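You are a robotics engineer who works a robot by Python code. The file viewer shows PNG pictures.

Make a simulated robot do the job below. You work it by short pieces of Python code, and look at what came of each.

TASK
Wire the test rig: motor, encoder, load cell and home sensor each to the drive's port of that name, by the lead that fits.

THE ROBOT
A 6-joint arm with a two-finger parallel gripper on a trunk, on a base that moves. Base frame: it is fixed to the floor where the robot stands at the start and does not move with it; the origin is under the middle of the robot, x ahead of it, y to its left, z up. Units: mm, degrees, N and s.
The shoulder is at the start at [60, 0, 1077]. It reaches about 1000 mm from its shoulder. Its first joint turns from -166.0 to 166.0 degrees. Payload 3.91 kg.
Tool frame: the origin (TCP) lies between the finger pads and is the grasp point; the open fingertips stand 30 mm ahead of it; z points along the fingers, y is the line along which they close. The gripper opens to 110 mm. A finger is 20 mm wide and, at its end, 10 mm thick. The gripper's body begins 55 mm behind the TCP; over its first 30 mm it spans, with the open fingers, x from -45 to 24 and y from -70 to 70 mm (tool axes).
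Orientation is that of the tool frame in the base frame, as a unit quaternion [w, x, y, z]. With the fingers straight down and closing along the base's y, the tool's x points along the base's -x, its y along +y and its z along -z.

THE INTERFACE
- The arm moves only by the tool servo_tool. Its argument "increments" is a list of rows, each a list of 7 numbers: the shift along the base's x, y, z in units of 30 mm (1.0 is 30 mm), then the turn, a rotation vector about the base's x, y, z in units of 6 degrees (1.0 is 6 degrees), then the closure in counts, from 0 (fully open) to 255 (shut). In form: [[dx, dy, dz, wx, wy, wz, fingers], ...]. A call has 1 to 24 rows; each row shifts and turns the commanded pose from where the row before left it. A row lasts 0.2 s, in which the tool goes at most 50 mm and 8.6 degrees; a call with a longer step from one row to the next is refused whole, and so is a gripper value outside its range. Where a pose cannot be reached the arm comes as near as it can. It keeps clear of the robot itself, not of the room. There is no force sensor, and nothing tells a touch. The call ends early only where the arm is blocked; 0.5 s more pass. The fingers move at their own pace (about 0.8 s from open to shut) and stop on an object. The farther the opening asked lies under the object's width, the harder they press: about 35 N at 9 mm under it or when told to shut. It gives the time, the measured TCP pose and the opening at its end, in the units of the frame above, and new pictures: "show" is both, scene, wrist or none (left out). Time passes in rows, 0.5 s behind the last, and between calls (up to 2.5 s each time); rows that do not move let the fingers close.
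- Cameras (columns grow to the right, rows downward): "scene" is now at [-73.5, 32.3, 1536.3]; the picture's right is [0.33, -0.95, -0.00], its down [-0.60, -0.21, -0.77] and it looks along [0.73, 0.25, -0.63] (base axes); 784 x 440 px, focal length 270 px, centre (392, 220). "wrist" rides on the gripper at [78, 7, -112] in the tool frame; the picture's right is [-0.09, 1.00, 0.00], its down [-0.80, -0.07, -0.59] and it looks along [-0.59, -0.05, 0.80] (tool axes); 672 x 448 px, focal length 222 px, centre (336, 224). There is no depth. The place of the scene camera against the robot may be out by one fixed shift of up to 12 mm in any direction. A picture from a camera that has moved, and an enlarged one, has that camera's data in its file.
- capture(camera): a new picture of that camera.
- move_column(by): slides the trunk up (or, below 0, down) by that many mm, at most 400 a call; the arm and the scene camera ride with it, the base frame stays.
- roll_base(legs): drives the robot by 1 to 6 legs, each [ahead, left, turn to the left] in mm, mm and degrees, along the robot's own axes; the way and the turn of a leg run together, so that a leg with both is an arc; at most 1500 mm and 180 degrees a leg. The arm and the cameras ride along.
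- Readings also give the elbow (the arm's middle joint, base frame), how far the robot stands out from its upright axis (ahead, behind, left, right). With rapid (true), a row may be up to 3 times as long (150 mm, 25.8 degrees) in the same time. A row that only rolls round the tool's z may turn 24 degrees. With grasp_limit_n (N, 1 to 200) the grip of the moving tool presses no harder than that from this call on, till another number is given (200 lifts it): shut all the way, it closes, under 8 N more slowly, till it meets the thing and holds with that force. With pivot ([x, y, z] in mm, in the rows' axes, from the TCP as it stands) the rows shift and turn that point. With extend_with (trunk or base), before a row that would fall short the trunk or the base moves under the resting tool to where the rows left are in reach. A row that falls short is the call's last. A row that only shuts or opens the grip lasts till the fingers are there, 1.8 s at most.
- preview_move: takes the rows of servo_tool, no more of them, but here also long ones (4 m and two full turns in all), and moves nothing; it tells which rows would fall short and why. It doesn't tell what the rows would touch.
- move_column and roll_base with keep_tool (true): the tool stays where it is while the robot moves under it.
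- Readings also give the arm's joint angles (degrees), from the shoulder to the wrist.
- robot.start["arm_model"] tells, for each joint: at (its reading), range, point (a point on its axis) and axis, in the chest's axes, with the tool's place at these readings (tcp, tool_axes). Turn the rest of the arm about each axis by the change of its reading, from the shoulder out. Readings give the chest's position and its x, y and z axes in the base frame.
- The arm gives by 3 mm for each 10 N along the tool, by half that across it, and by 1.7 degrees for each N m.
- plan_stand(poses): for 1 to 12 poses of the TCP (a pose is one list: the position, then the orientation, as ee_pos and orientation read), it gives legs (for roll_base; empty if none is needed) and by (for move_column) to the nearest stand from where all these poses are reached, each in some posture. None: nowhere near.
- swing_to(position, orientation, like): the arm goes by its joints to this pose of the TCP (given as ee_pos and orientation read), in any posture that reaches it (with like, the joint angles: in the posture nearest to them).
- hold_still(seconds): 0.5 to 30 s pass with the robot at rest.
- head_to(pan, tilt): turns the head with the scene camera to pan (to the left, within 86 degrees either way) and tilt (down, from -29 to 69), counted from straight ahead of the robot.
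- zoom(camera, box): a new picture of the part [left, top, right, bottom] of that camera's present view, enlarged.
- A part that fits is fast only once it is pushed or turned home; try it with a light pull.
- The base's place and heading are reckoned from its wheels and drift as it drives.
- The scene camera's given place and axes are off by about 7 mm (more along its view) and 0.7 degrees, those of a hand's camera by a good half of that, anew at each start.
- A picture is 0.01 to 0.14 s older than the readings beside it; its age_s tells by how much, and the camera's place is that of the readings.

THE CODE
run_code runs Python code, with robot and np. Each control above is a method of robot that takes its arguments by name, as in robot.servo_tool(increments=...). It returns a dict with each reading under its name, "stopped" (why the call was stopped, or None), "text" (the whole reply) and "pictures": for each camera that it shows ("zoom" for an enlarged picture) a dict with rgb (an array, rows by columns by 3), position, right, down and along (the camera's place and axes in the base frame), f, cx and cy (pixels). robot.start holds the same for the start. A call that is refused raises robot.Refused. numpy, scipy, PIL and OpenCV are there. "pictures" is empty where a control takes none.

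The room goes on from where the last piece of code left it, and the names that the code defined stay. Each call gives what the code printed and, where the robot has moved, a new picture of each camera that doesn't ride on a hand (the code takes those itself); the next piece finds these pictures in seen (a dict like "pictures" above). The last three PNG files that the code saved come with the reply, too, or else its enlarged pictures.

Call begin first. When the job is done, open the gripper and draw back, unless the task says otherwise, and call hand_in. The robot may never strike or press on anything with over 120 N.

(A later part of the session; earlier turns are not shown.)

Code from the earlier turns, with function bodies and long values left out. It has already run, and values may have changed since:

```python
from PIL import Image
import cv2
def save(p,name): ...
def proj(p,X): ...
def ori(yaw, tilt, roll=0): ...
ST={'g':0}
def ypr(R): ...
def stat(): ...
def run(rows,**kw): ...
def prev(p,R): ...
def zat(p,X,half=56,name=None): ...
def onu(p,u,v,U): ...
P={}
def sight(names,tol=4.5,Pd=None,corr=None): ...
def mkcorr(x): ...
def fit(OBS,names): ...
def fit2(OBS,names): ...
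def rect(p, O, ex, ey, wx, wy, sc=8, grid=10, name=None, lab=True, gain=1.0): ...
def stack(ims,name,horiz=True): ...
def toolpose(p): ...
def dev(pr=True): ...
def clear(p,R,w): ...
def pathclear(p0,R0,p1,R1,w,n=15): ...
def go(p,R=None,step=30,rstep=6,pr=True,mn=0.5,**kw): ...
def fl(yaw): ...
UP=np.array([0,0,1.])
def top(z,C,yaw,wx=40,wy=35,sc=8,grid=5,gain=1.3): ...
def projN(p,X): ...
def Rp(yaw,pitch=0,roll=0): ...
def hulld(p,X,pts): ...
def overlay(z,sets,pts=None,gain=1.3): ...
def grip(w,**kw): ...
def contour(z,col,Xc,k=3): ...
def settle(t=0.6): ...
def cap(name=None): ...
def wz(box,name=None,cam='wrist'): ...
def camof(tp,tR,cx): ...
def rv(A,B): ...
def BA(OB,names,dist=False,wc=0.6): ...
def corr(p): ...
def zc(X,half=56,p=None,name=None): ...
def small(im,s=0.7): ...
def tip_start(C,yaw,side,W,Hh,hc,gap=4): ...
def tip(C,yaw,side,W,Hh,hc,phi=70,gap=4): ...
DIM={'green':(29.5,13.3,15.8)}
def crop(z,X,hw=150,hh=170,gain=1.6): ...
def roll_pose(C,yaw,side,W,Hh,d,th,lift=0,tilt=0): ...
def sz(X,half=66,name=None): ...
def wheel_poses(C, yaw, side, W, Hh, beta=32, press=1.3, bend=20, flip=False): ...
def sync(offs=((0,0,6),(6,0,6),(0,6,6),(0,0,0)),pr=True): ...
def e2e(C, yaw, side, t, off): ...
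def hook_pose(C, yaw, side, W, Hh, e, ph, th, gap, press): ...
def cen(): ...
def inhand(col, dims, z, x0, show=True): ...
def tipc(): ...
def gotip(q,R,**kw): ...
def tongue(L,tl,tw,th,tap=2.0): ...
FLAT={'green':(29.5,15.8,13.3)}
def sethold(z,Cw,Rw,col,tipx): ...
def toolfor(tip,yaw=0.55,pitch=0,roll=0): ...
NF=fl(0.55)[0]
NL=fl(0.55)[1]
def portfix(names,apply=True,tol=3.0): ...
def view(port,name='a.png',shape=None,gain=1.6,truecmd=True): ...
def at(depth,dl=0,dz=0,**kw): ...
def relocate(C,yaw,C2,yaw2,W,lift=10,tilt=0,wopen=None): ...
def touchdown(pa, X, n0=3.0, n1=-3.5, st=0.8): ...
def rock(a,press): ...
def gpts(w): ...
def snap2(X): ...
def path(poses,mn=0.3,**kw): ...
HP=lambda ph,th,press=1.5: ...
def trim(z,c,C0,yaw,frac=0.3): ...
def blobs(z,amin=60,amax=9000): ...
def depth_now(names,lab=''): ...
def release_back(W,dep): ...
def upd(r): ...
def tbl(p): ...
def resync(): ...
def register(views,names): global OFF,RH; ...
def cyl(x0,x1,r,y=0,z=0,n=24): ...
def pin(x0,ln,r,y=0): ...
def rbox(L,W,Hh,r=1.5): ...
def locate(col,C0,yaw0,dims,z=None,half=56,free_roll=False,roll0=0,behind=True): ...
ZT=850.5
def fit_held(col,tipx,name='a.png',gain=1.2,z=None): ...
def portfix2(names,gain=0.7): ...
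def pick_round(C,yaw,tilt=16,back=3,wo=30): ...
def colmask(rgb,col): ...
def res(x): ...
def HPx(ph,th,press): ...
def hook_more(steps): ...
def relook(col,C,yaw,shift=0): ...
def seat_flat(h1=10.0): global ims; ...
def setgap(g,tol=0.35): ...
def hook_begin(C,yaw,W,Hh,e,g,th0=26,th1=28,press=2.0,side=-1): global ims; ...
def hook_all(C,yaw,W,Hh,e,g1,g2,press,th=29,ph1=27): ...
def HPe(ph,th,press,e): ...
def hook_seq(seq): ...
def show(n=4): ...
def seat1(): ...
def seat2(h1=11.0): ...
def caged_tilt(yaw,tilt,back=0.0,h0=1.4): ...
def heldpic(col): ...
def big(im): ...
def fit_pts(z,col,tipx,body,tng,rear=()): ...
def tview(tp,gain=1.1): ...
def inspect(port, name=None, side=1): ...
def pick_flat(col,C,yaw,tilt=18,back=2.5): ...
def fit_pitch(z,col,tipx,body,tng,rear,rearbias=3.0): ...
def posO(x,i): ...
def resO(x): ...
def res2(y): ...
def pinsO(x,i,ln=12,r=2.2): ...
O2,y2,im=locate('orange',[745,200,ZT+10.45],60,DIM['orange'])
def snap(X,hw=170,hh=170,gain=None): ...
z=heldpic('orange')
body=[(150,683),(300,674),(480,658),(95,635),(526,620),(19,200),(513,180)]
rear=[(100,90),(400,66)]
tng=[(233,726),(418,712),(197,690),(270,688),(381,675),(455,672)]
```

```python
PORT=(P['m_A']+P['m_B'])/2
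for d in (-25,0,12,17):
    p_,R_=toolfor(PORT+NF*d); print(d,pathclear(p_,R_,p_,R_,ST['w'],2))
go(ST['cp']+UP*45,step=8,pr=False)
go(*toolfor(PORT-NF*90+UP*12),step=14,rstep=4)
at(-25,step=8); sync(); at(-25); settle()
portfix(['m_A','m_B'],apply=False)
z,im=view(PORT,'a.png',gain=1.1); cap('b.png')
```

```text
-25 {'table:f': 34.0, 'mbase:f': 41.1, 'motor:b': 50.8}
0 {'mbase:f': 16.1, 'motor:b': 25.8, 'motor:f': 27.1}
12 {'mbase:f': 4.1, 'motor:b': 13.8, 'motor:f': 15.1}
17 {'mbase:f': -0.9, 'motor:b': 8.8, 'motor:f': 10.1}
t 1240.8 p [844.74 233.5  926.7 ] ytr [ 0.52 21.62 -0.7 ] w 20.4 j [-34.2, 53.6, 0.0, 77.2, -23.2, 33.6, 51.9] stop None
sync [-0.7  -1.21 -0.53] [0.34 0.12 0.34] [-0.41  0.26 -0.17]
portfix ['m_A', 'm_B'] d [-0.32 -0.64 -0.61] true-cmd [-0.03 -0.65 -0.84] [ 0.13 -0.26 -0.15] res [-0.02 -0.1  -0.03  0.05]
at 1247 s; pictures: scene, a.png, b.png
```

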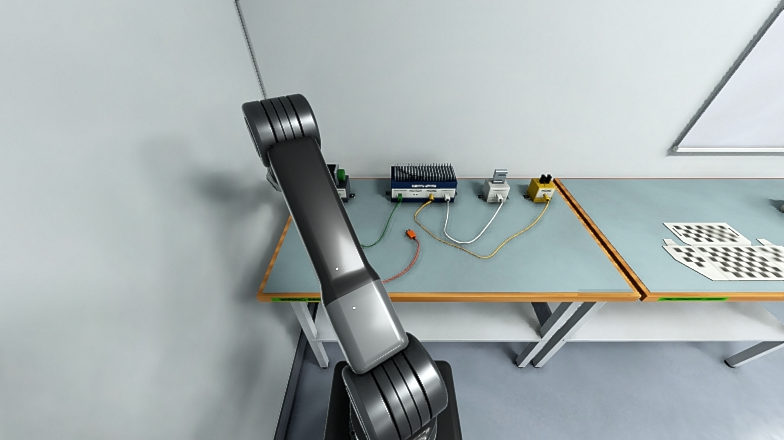

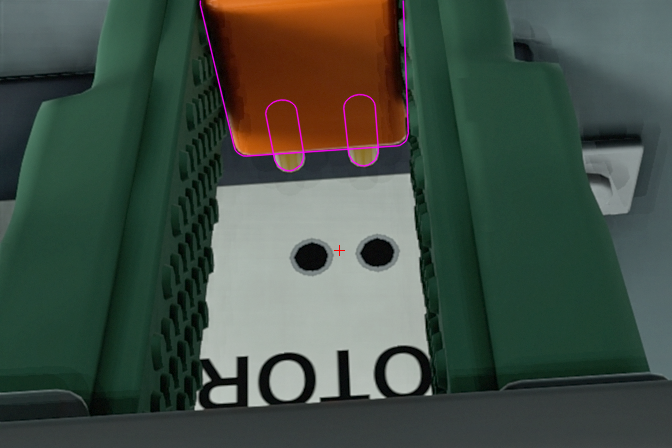

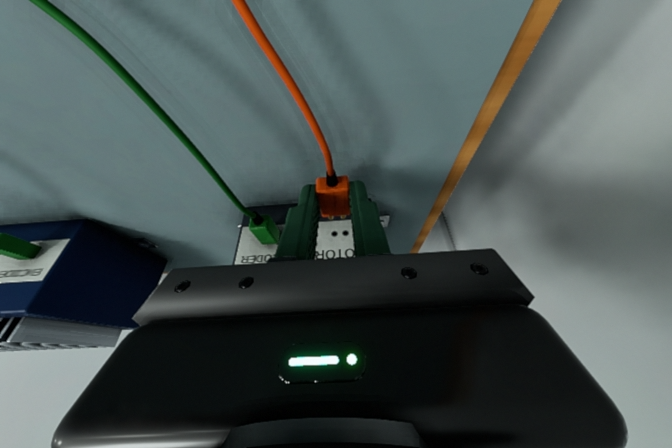

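```python
DM=['m_A','m_B']; ims=[]
for d in (-16,-10,-6):
    at(d); settle(); portfix2(DM); at(d,step=1); settle(); tp,_=depth_now(DM,d); ims.append(tview(tp))
show()
```

```text
portfix ['m_A', 'm_B'] d [-0.02 -0.49  0.  ] true-cmd [-0.95 -0.73  0.26] [-0.04 -0.13 -0.17] res [-0.01  0.04 -0.03 -0.04]
  tip err [-0.89 -0.86  0.35]
-16 tip depth -16.72 lat 0.01 up -0.03 pitch 0.22 n 2 w 20.4
portfix ['m_A', 'm_B'] d [-0.25 -0.27 -0.46] true-cmd [ 0.07  0.25 -0.23] [ 0.04 -0.24 -0.11] res [-0.03 -0.02  0.01 -0.02]
  tip err [ 0.18  0.19 -0.07]
-10 tip depth -10.32 lat 0.27 up 0.27 pitch 0.25 n 2 w 20.4
portfix ['m_A', 'm_B'] d [-0.17 -0.54 -0.22] true-cmd [-0.15 -0.33 -0.53] [ 0.03 -0.27 -0.14] res [-0.   -0.   -0.04 -0.02]
  tip err [-0.02 -0.42 -0.34]
-6 tip depth -6.35 lat -0.41 up -0.17 pitch 0.27 n 2 w 20.4
at 1256 s; pictures: scene, a.png
```

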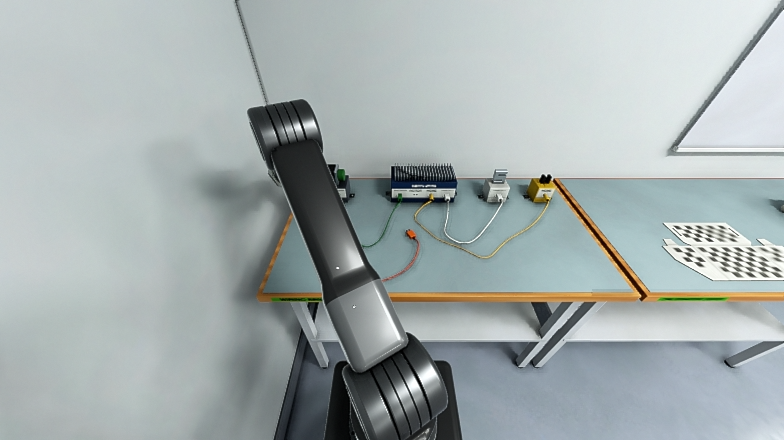

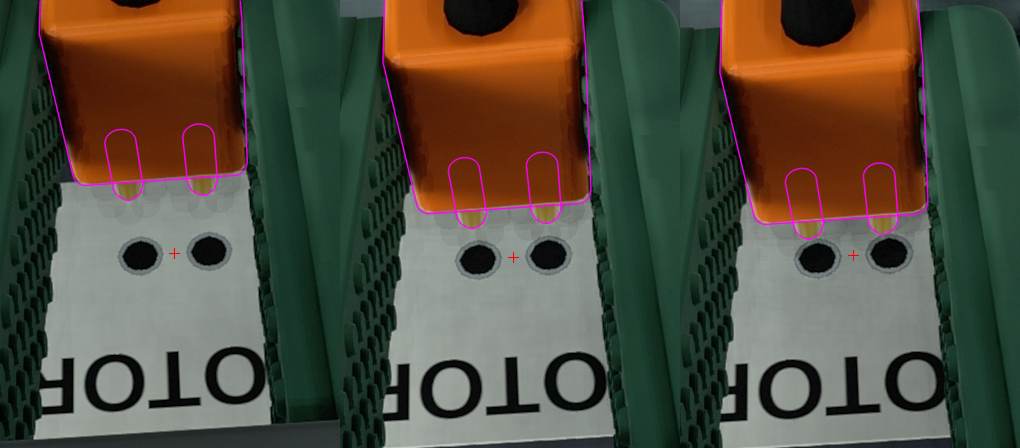

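```python
ims=[]
for d in (-2,1,4):
    at(d,dl=0.2,step=1); settle(0.5); tp,dd=depth_now([],d); ims.append(tview(tp))
    if d-dd>3: break
show()
```

```text
-2 tip depth -2.20 lat 0.23 up 0.46 pitch 0.17 n 0 w 20.4
1 tip depth 0.88 lat 0.25 up 0.23 pitch 0.25 n 0 w 20.4
4 tip depth 3.33 lat 0.09 up 0.42 pitch 0.01 n 0 w 20.4
at 1261 s; pictures: scene, a.png
```

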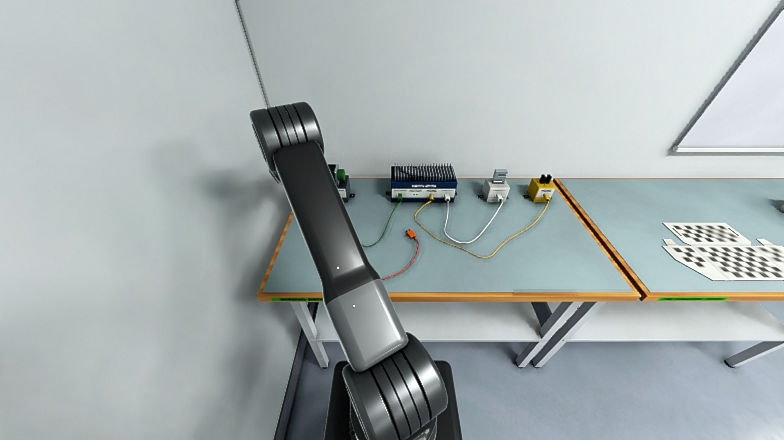

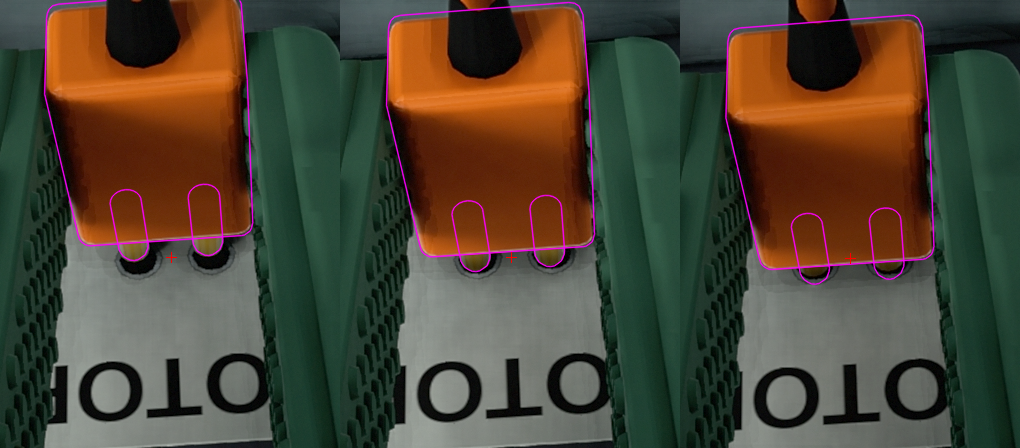

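```python
ims=[]
for d in (7,10,13,15.5,17.5):
    at(d,dl=0.2,step=1,mn=-4); settle(0.5); tp,dd=depth_now([],d); ims.append(tview(tp)); print('   ',(ST['p']-ST['cp']).round(1))
    if d-dd>6.5: break
show(3)
```

```text
7 tip depth 5.51 lat 0.13 up 0.19 pitch -0.24 n 0 w 20.4
    [-3.5  0.5  0.9]
10 tip depth 8.50 lat -0.02 up 0.38 pitch -0.23 n 0 w 20.4
    [-2.8 -0.6  1.5]
13 tip depth 10.80 lat 0.53 up 0.77 pitch -0.31 n 0 w 20.4
    [-4.5  0.6  2.1]
15.5 tip depth 13.14 lat 0.46 up 0.32 pitch -0.53 n 0 w 20.4
    [-4.3  1.3  1.6]
17.5 tip depth 14.10 lat 0.64 up 0.15 pitch -0.75 n 0 w 20.4
    [-6.2  1.3  1.8]
at 1268 s; pictures: scene, a.png
```

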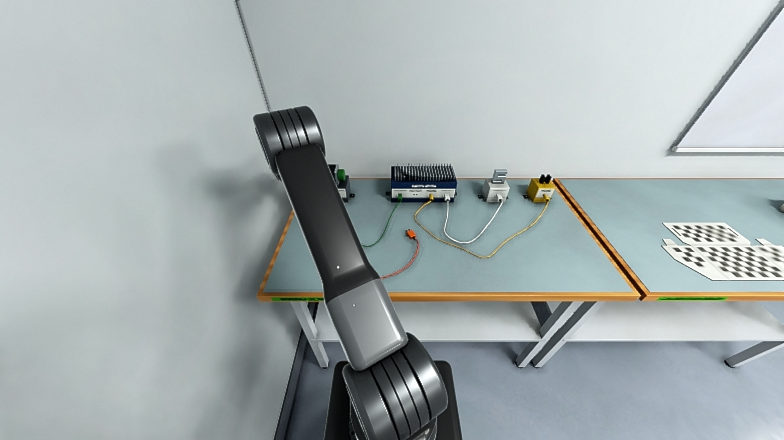

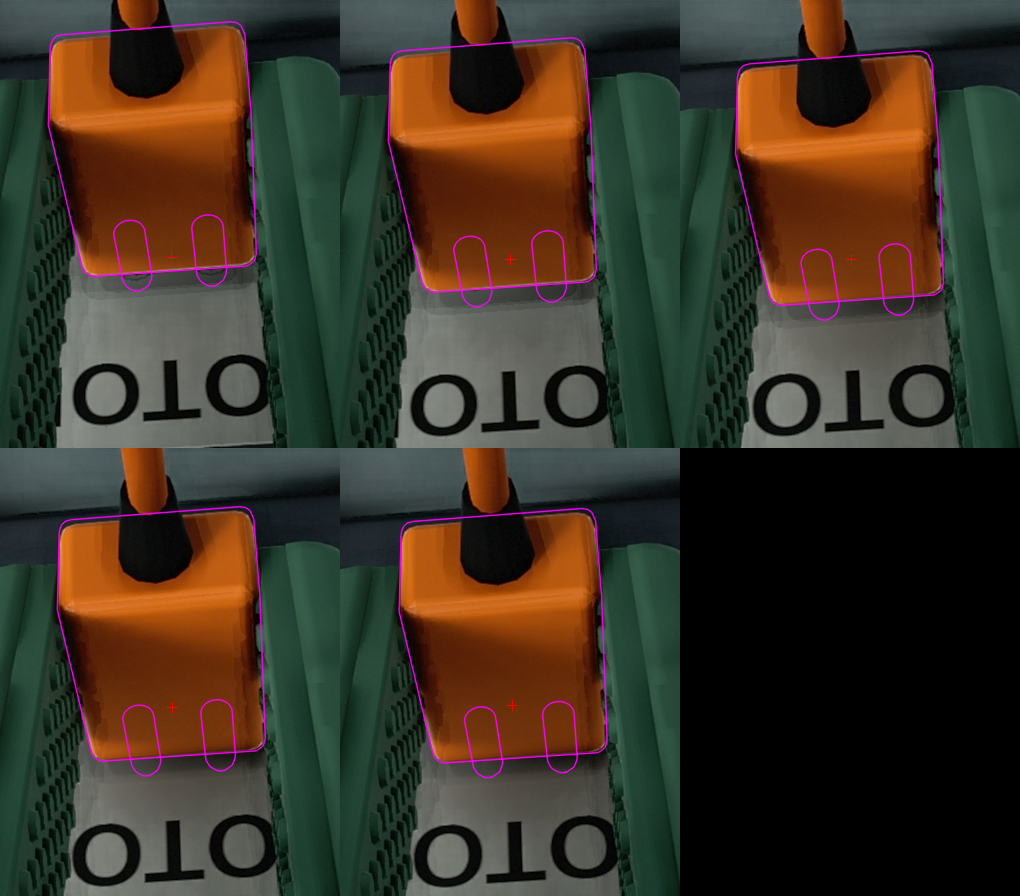

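```python
p0=corr(cap()); u0,v0=proj(p0,PORT+UP*12); BX=[float(u0-28),float(v0-22),float(u0+28),float(v0+15.3)]
def lab_pic(): return robot.zoom(camera='wrist',box=[int(b) for b in BX])['pictures']['zoom']['rgb']
r0=lab_pic(); print(r0.shape); ims=[Image.fromarray(r0)]
def track(r,r0,box):
    g=lambda a: cv2.cvtColor(a,cv2.COLOR_RGB2GRAY).astype(np.float32)
    t=g(r0)[box[1]:box[3],box[0]:box[2]]; m=cv2.matchTemplate(g(r),t,cv2.TM_CCOEFF_NORMED); y,x=np.unravel_index(m.argmax(),m.shape); return x-box[0],y-box[1],round(float(m.max()),2)
R_=[]
for d in (19,14,11.5,10.3,12):
    at(d,dl=0.2,step=1,mn=-5); settle(0.5); r=lab_pic(); R_.append(r); ims.append(Image.fromarray(r)); print(d,(ST['p']-ST['cp']).round(1),dev(False)[0].round(1),track(r,r0,(220,290,470,420)))
ims=[i.resize((448,299)) for i in ims]; show(3)
```

```text
(448, 672, 3)
19 [-7.6  1.2  1.8] [-7.4  0.6  1.7] (np.int64(0), np.int64(-1), 1.0)
14 [-2.7  1.3  1.6] [-2.3 -0.   0.7] (np.int64(0), np.int64(1), 1.0)
11.5 [-0.5  1.2  1.4] [0.7 0.2 0.2] (np.int64(1), np.int64(3), 1.0)
10.3 [0.6 1.2 1.3] [ 1.1 -0.7  0.7] (np.int64(1), np.int64(4), 1.0)
12 [-1.1  1.2  1.3] [-0.6 -0.7  0.7] (np.int64(1), np.int64(4), 1.0)
at 1274 s; pictures: scene, a.png
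```

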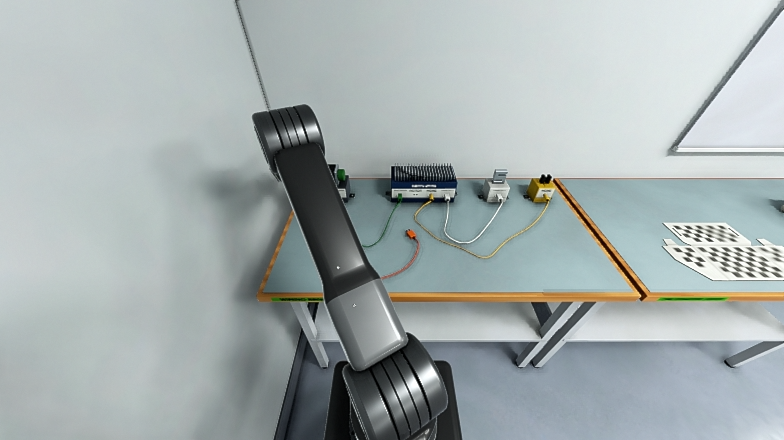

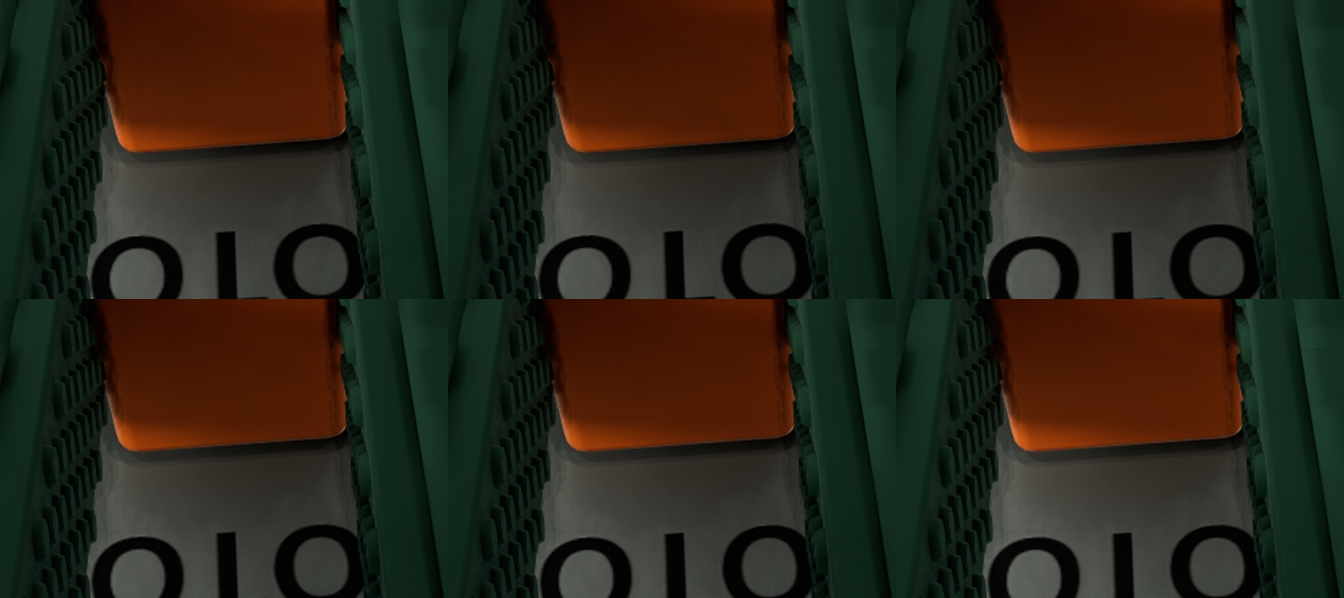

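```python
at(16.5,dl=0.2,step=1,mn=-5); settle(0.5); print(track(lab_pic(),r0,(220,290,470,420)))
release_back(21,12.2)
p=ST['cp'].copy(); go([p[0]-40,p[1]-20,1060],ori(0,0))
try:
    im1=inspect(PORT,None,side=-1); im2=rect(zc(P['m_enc'],56),P['m_enc']+UP*6,-NL,NF,22,22,sc=9,grid=0,gain=1.2); stack([im1,im2],'a.png'); cap('b.png')
except Exception as e: print(e)
```

```text
(np.int64(-1), np.int64(0), 1.0)
t 1283.4 p [ 884.83  215.5  1060.  ] ytr [0.05 0.11 0.33] w 70.0 j [-27.6, 53.9, 0.0, 44.7, 0.3, 81.0, 28.0] stop None
at 1288 s; pictures: scene, a.png, b.png
```

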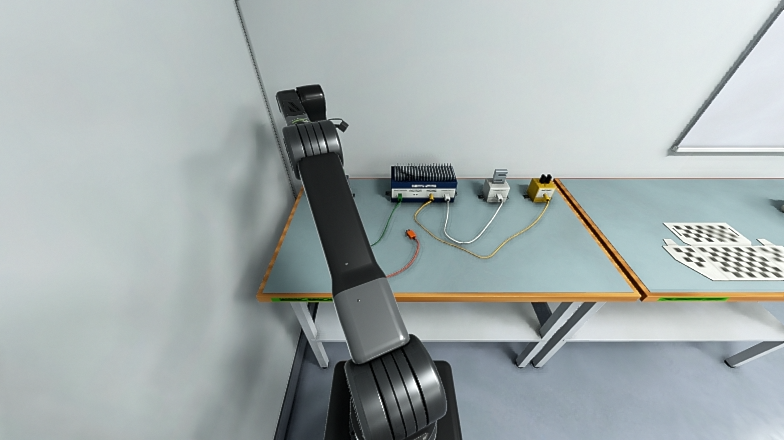

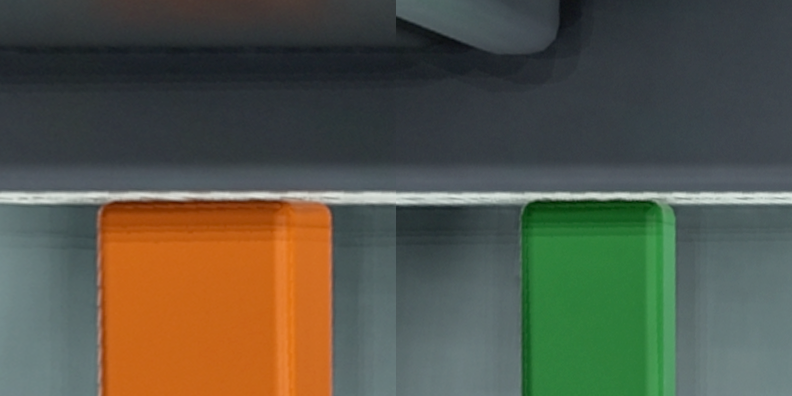

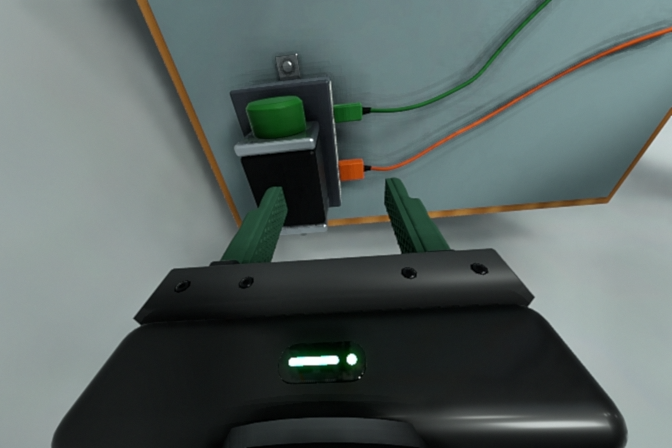

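```python
go([860,120,1070],ori(45,0),pr=False); go([760,-40,1060],ori(0,-8),pr=False); settle(); pv=corr(cap())
rect(pv,np.array([750,0,ZT+2]),np.array([0,-1.,0]),np.array([1.,0,0]),400,230,sc=1.5,grid=50,name='b.png',gain=1.2)
gotip([785,-95,ZT+55],ori(25,0),pr=False); grip(50); sync(); settle()
O1,y1,im=locate('orange',[785,-97,ZT+10.45],25,DIM['orange']); im.save('a.png')
```

```text
sync [0.44 1.28 0.54] [0.13 0.41 0.61] [ 0.23  0.15 -0.21]
orange at [ 791.55 -106.24] 861.2 yaw 27.2 roll 0.0 med 1.02
at 1299 s; pictures: scene, b.png, a.png
```

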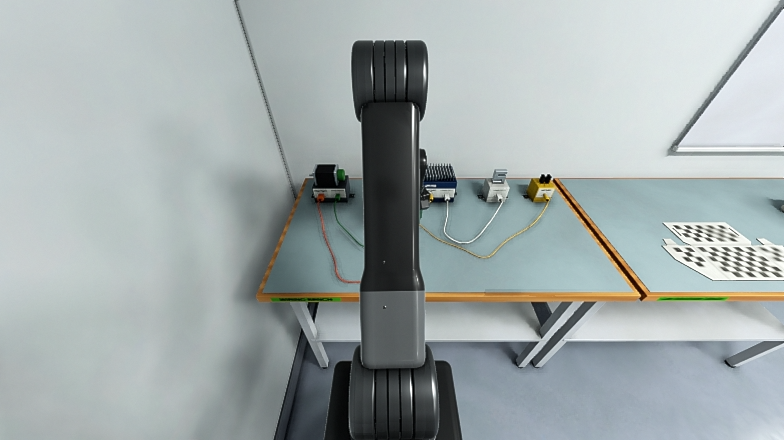

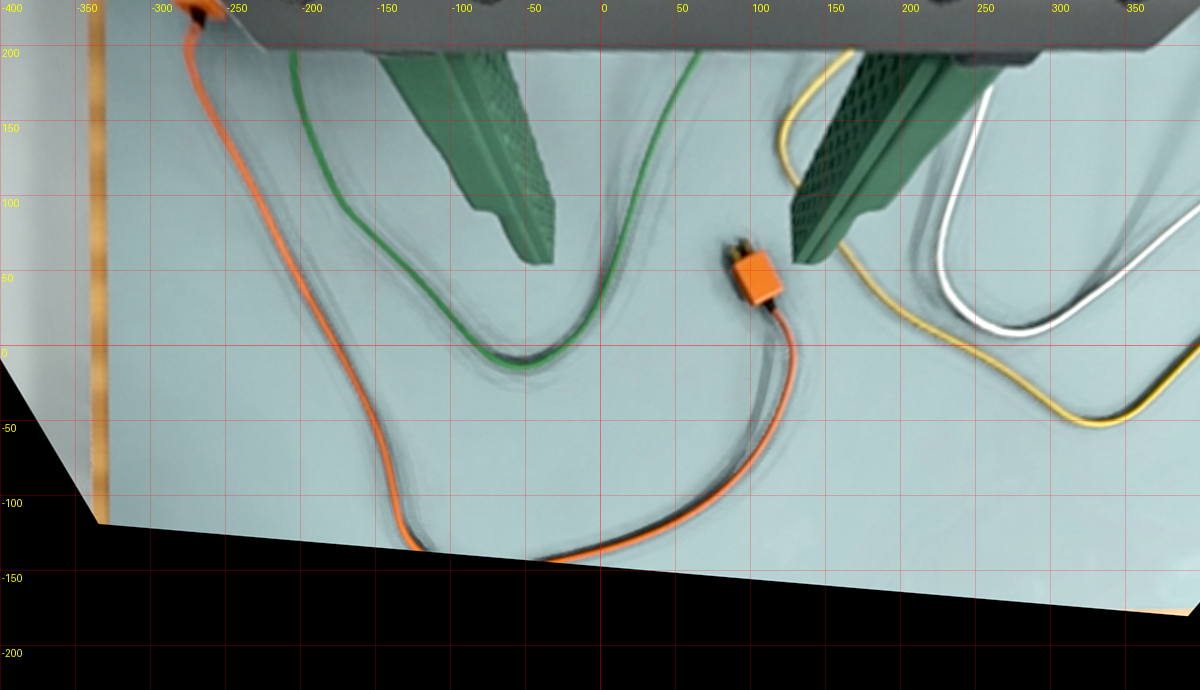

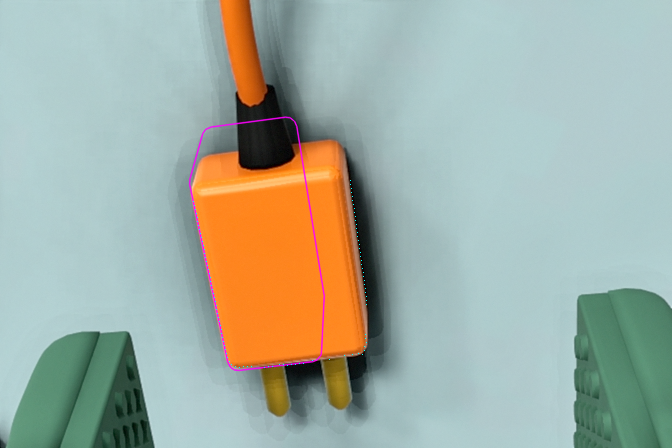

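```python
zb=zc([791,-104,ZT+7],56)
O1,y1,im=locate('orange',[791,-104,ZT+7],27,FLAT['orange'],z=zb,free_roll=True)
gotip([775,-110,ZT+60],ori(-50,20),pr=False); settle(); zs=zc(O1,56)
gotip([780,-110,ZT+55],ori(27,22),pr=False); settle(); zb2=zc(O1,56)
stack([stack([im,Image.fromarray(zs['rgb'])],'a.png'),stack([Image.fromarray(zb2['rgb'])],'a.png')],'a.png',False)
```

```text
orange at [ 793.58 -102.22] 857.7 yaw 27.0 roll 1.4 med 0.34
at 1306 s; pictures: scene, a.png
```

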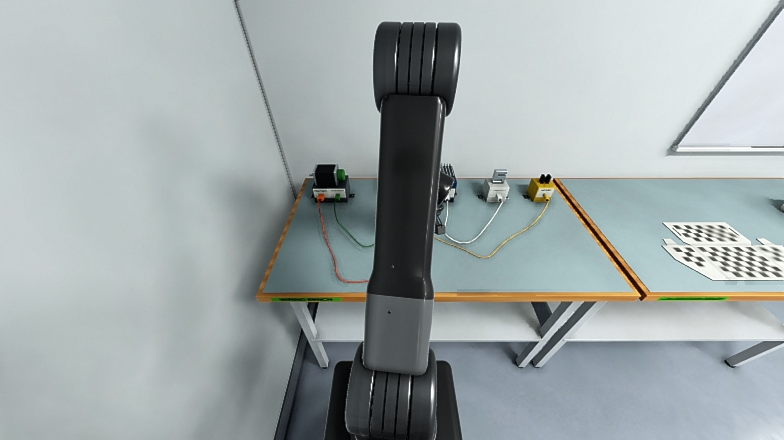

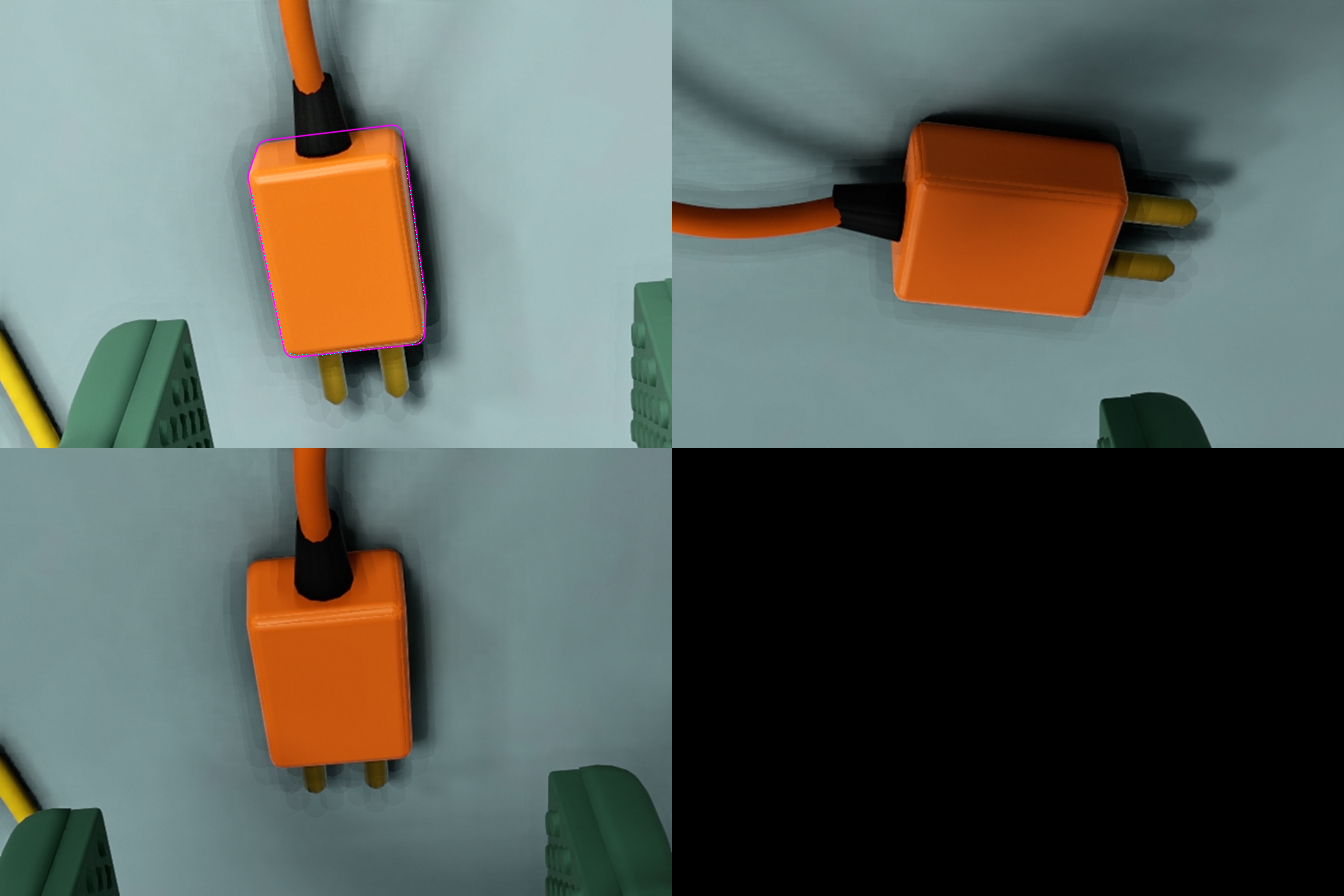

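```python
z=pick_flat('orange',O1,y1,tilt=20,back=2.5)
```

```text
sync [ 1.22 -0.99  0.21] [1.04 0.59 0.4 ] [-0.01 -0.44  0.04]
light 21.5
firm 20.8 [-1.08  0.42  0.59]
at 1318 s; pictures: scene, a.png
```

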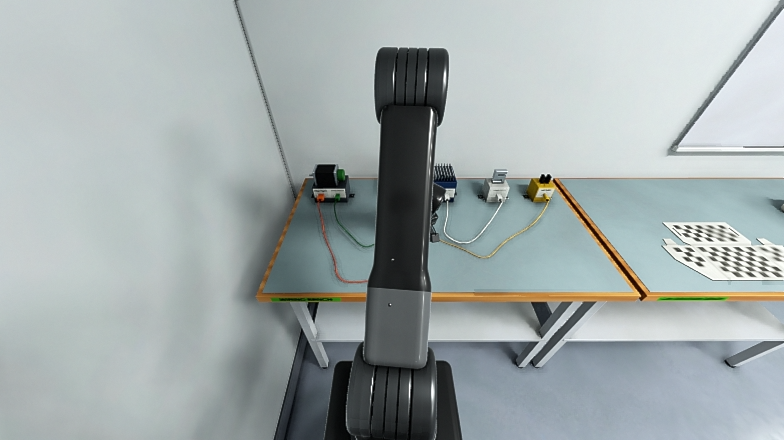

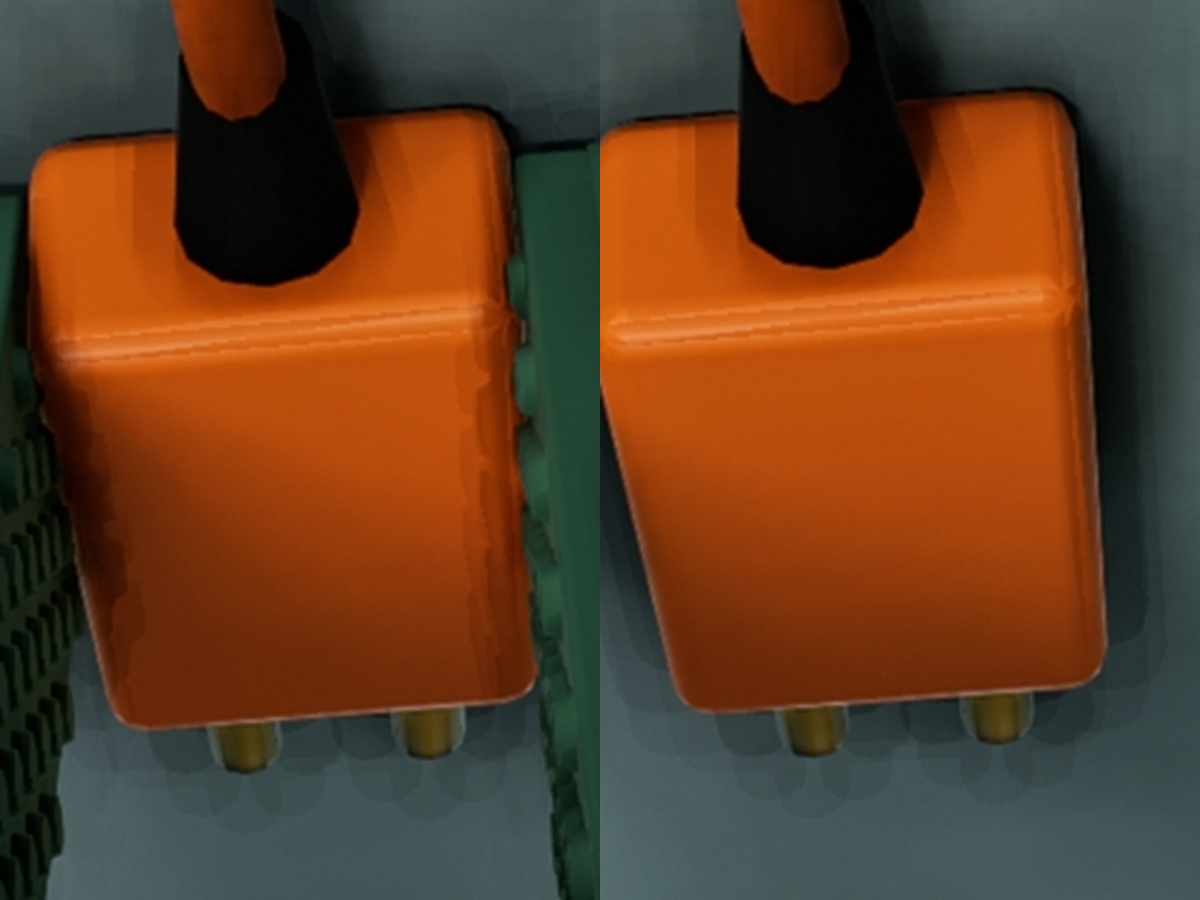

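```python
body=[(165,730),(320,720),(490,704),(106,680),(537,660),(28,230),(516,200)]; rear=[(100,137),(420,113)]
tng=[(245,774),(429,759),(209,735),(282,735),(392,720),(466,718)]
fit_pts(z,'orange',27,body,tng,rear)
print(ypr(z['tR']),(z['tp']+z['tR'][:,2]*30)[2]-ZT)
PORT=(P['d_mA']+P['d_mB'])/2
for d in (-25,0,12,18):
    p_,R_=toolfor(PORT+NF*d); print(d,pathclear(p_,R_,p_,R_,ST['w'],2))
go(ST['cp']+UP*55,step=8,pr=False); settle(); pa1=corr(cap())
go(*toolfor(PORT-NF*110+UP*28),step=12,rstep=4); settle(); pa2=corr(cap()); save(pa2,'b.png')
```

```text
level [3.29 0.16] [ 0.02  0.59 -0.8  -1.06 -1.14  1.    0.09  0.56 -0.05 -0.67  0.27 -0.22  0.11] free pitch [ 3.68  0.13 -0.83] [-0.83 -0.27 -1.66 -0.98 -0.92  1.33  0.39 -0.12 -1.02  1.17  0.53 -0.47  0.32 -0.27  0.26]
held [-3.8   0.16 29.17]
[27.09 19.89  0.14] 4.92863176145795
-25 {'table:f': 34.4, 'drive:f': 43.7, 'fins:b': 50.9}
0 {'drive:f': 18.7, 'fins:b': 27.5, 'fins:f': 28.7}
12 {'drive:f': 6.7, 'fins:f': 16.7, 'fins:b': 17.8}
18 {'drive:f': 0.7, 'fins:f': 10.7, 'fins:b': 14.4}
t 1322.4 p [ 826.85 -127.82  944.3 ] ytr [ 0.56 19.63  0.35] w 20.8 j [3.0, 44.3, 0.0, 87.7, 2.8, 28.3, -5.1] stop None
at 1323 s; pictures: scene, a.png, b.png
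```

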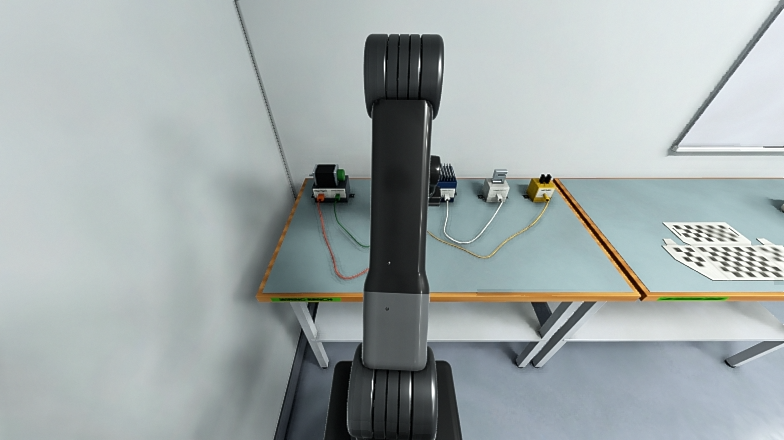

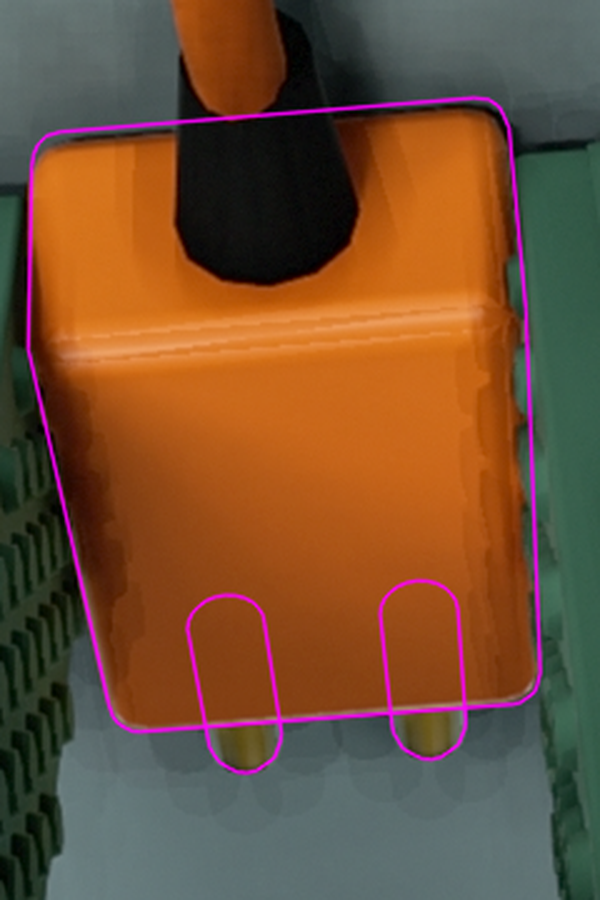

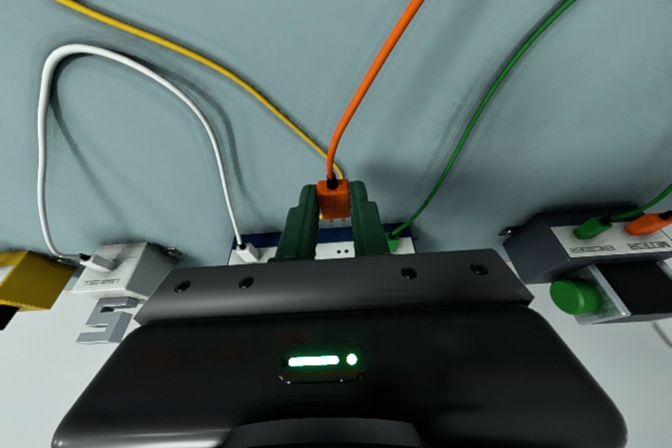

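```python
DM=['d_mA','d_mB']
at(-18,dz=22,step=12); sync(); at(-18,dz=10,step=4); settle(); portfix2(DM); 
at(-14,step=3); settle(); portfix2(DM); at(-14); settle(); tp,_=depth_now(DM,-14); ims=[tview(tp)]
pc=corr(cap()); zz=zc(PORT-NF*45-NL*15,90,pc); ims.append(Image.fromarray(zz['rgb'])); show()
```

```text
sync [-0.92  0.2  -0.4 ] [0.24 0.15 0.39] [0.18 0.23 0.1 ]
portfix ['d_mA', 'd_mB'] d [-0.04 -0.32 -0.2 ] true-cmd [-0.1  -1.08 -0.29] [ 0.17  0.17 -0.01] res [-0.18 -0.3   0.15  0.28]
  tip err [-0.18 -1.01 -0.41]
portfix ['d_mA', 'd_mB'] d [-0.03 -0.21 -0.  ] true-cmd [ 0.38 -0.11  0.37] [ 0.21  0.22 -0.  ] res [ 0.02 -0.05 -0.04  0.05]
  tip err [ 0.28 -0.02  0.22]
-14 tip depth -14.16 lat -0.20 up -0.43 pitch -0.11 n 2 w 20.8
at 1332 s; pictures: scene, a.png
```

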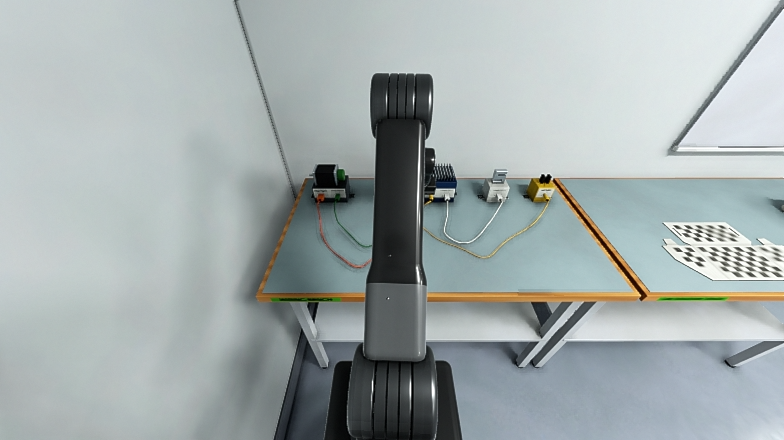

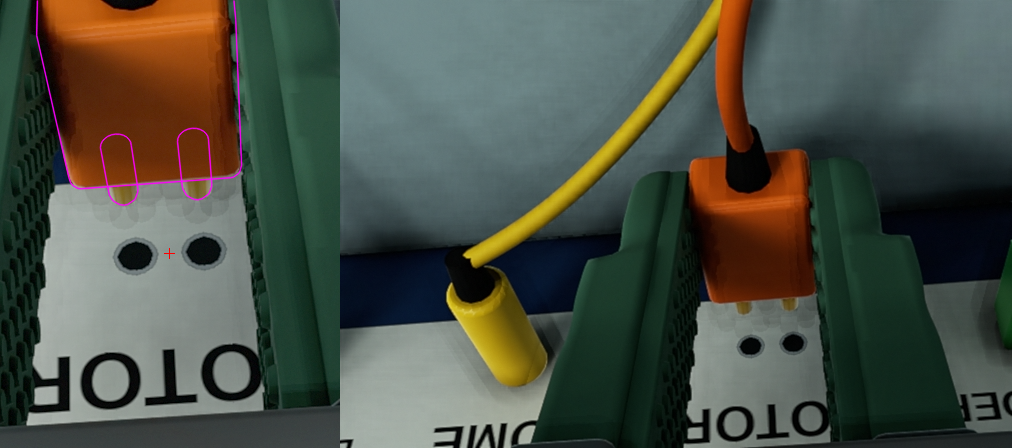

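```python
ims=[]
for d in (-9,-6):
    at(d); settle(); portfix2(DM); at(d,step=1); settle(); tp,_=depth_now(DM,d)
ims.append(tview(tp))
for d in (-2,1,4):
    at(d,step=1); settle(0.5); tp,dd=depth_now([],d); ims.append(tview(tp)); print('   ',(ST['p']-ST['cp']).round(1))
    if d-dd>2.5: break
show()
```

```text
portfix ['d_mA', 'd_mB'] d [0.1  0.12 0.1 ] true-cmd [0.39 0.19 0.25] [0.1  0.23 0.04] res [-0.02  0.04  0.03 -0.03]
  tip err [0.28 0.26 0.08]
-9 tip depth -8.27 lat -0.90 up -0.13 pitch -0.29 n 2 w 20.8
portfix ['d_mA', 'd_mB'] d [-0.24 -0.25 -0.37] true-cmd [-0.04 -0.87 -0.66] [0.28 0.15 0.04] res [-0.01 -0.1  -0.01  0.07]
  tip err [-0.11 -0.71 -0.77]
-6 tip depth -6.41 lat 0.45 up -0.04 pitch -0.26 n 2 w 20.8
-2 tip depth -2.37 lat 0.22 up 0.12 pitch -0.23 n 0 w 20.8
    [-0.5  0.5  0.4]
1 tip depth 0.88 lat 0.11 up 0.01 pitch -0.19 n 0 w 20.8
    [0.3 0.5 0.4]
4 tip depth 3.78 lat -0.02 up 0.29 pitch -0.09 n 0 w 20.8
    [-0.3  0.9  1.3]
at 1342 s; pictures: scene, a.png
```

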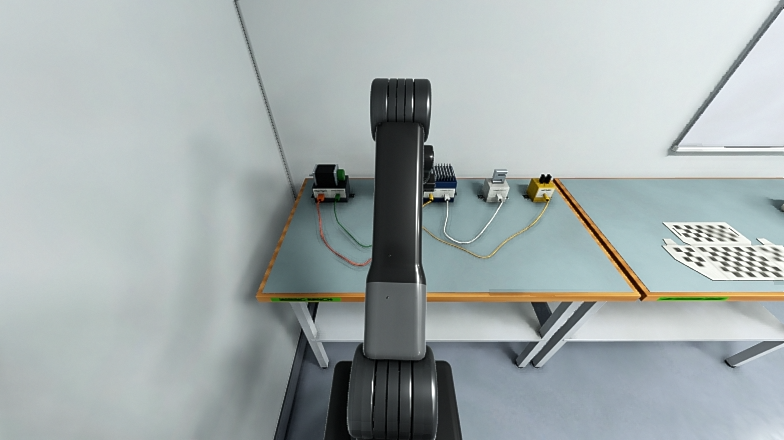

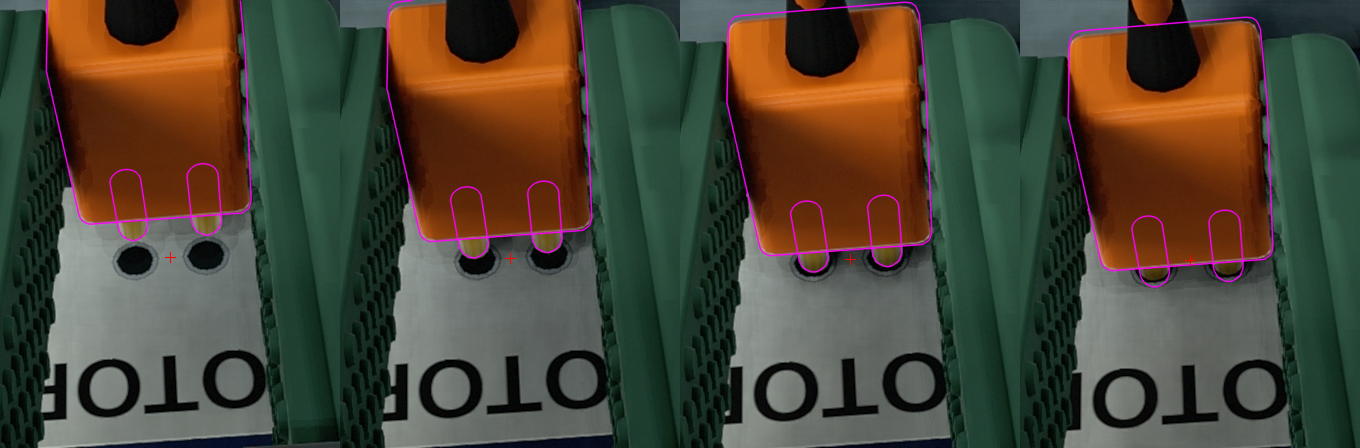

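```python
for d in (7,10):
    at(d,step=1,mn=-4); settle(0.5); print(d,(ST['p']-ST['cp']).round(1))
p0=corr(cap()); u0,v0=proj(p0,PORT+UP*12); BX=[float(u0-28),float(v0-22),float(u0+28),float(v0+15.3)]
r0=lab_pic(); ims=[Image.fromarray(r0)]
for d in (13,15.5,17.5,13,10.2,16.5):
    at(d,step=1,mn=-5); settle(0.5); r=lab_pic(); ims.append(Image.fromarray(r)); print(d,(ST['p']-ST['cp']).round(1),dev(False)[0].round(1),track(r,r0,(240,330,450,430)))
    if (ST['cp']-ST['p'])[0]>7.5: break
ims=[i.resize((360,240)) for i in ims]; show(4)
```

```text
7 [-1.3  1.2  0.2]
10 [-2.8  0.1  0.9]
13 [-3.2  0.4  1. ] [-2.9  0.   0.7] (np.int64(-3), np.int64(-26), 0.99)
15.5 [-3.1  1.4  0.3] [-1.5 -0.2  1.5] (np.int64(-5), np.int64(-43), 0.98)
17.5 [-5.1  1.4  0.5] [-4.6 -0.   0.6] (np.int64(-5), np.int64(-44), 0.98)
13 [-0.8  1.4  0.2] [ 0.4 -0.1 -0. ] (np.int64(-5), np.int64(-42), 0.98)
10.2 [1.8 1.5 0. ] [ 1.7 -0.2  0.5] (np.int64(-5), np.int64(-41), 0.98)
16.5 [-4.   1.4  0.4] [-3.7  0.5  0.3] (np.int64(-5), np.int64(-45), 0.98)
at 1354 s; pictures: scene, a.png
```

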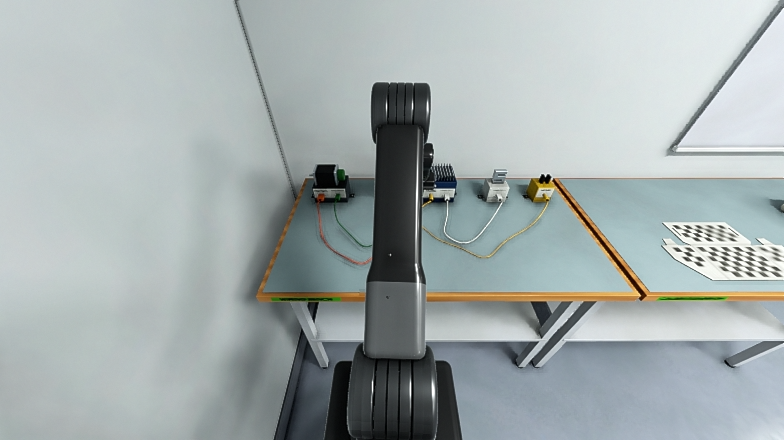

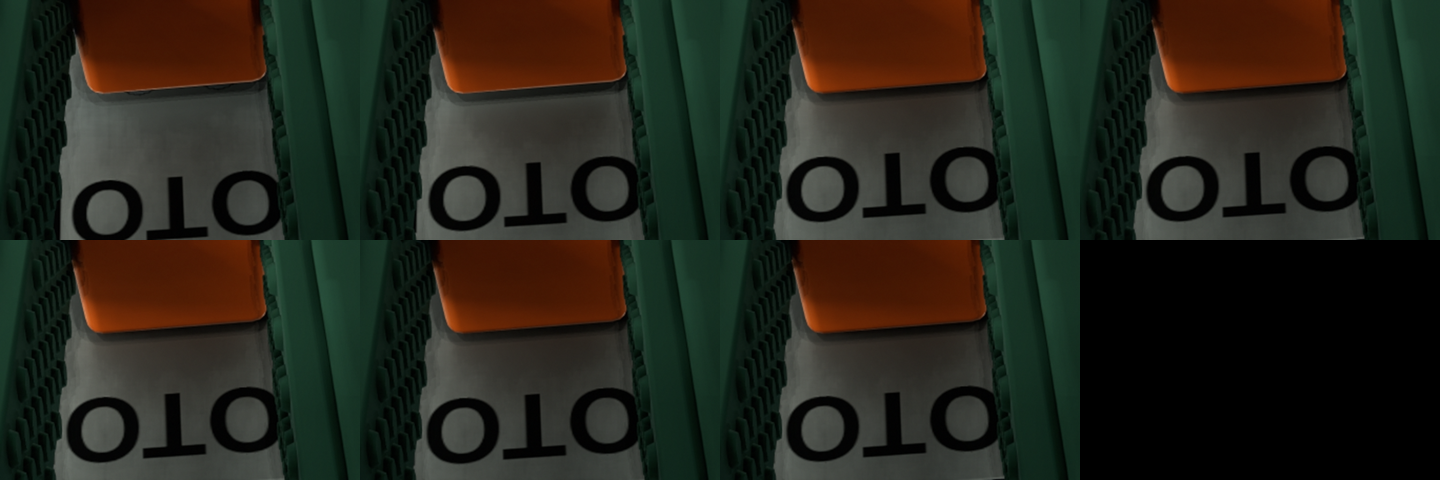

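```python
release_back(21,12.6)
p=ST['cp'].copy(); go([p[0]-30,p[1],1050],ori(0,0))
im=inspect(PORT,None,side=1)
Z=[rect(zc(X,56),X+UP*6,-NL,NF,20,20,sc=9,grid=0,gain=1.2) for X in (P['d_enc'],PORT,P['d_home'],P['d_lc'])]
stack(Z,'a.png'); cap('b.png')
```

```text
t 1361.5 p [ 894.77 -126.81 1051.9 ] ytr [0.05 0.   0.  ] w 70.1 j [2.1, 49.4, 0.0, 54.6, 0.0, 75.8, -1.6] stop None
at 1366 s; pictures: scene, a.png, b.png
```

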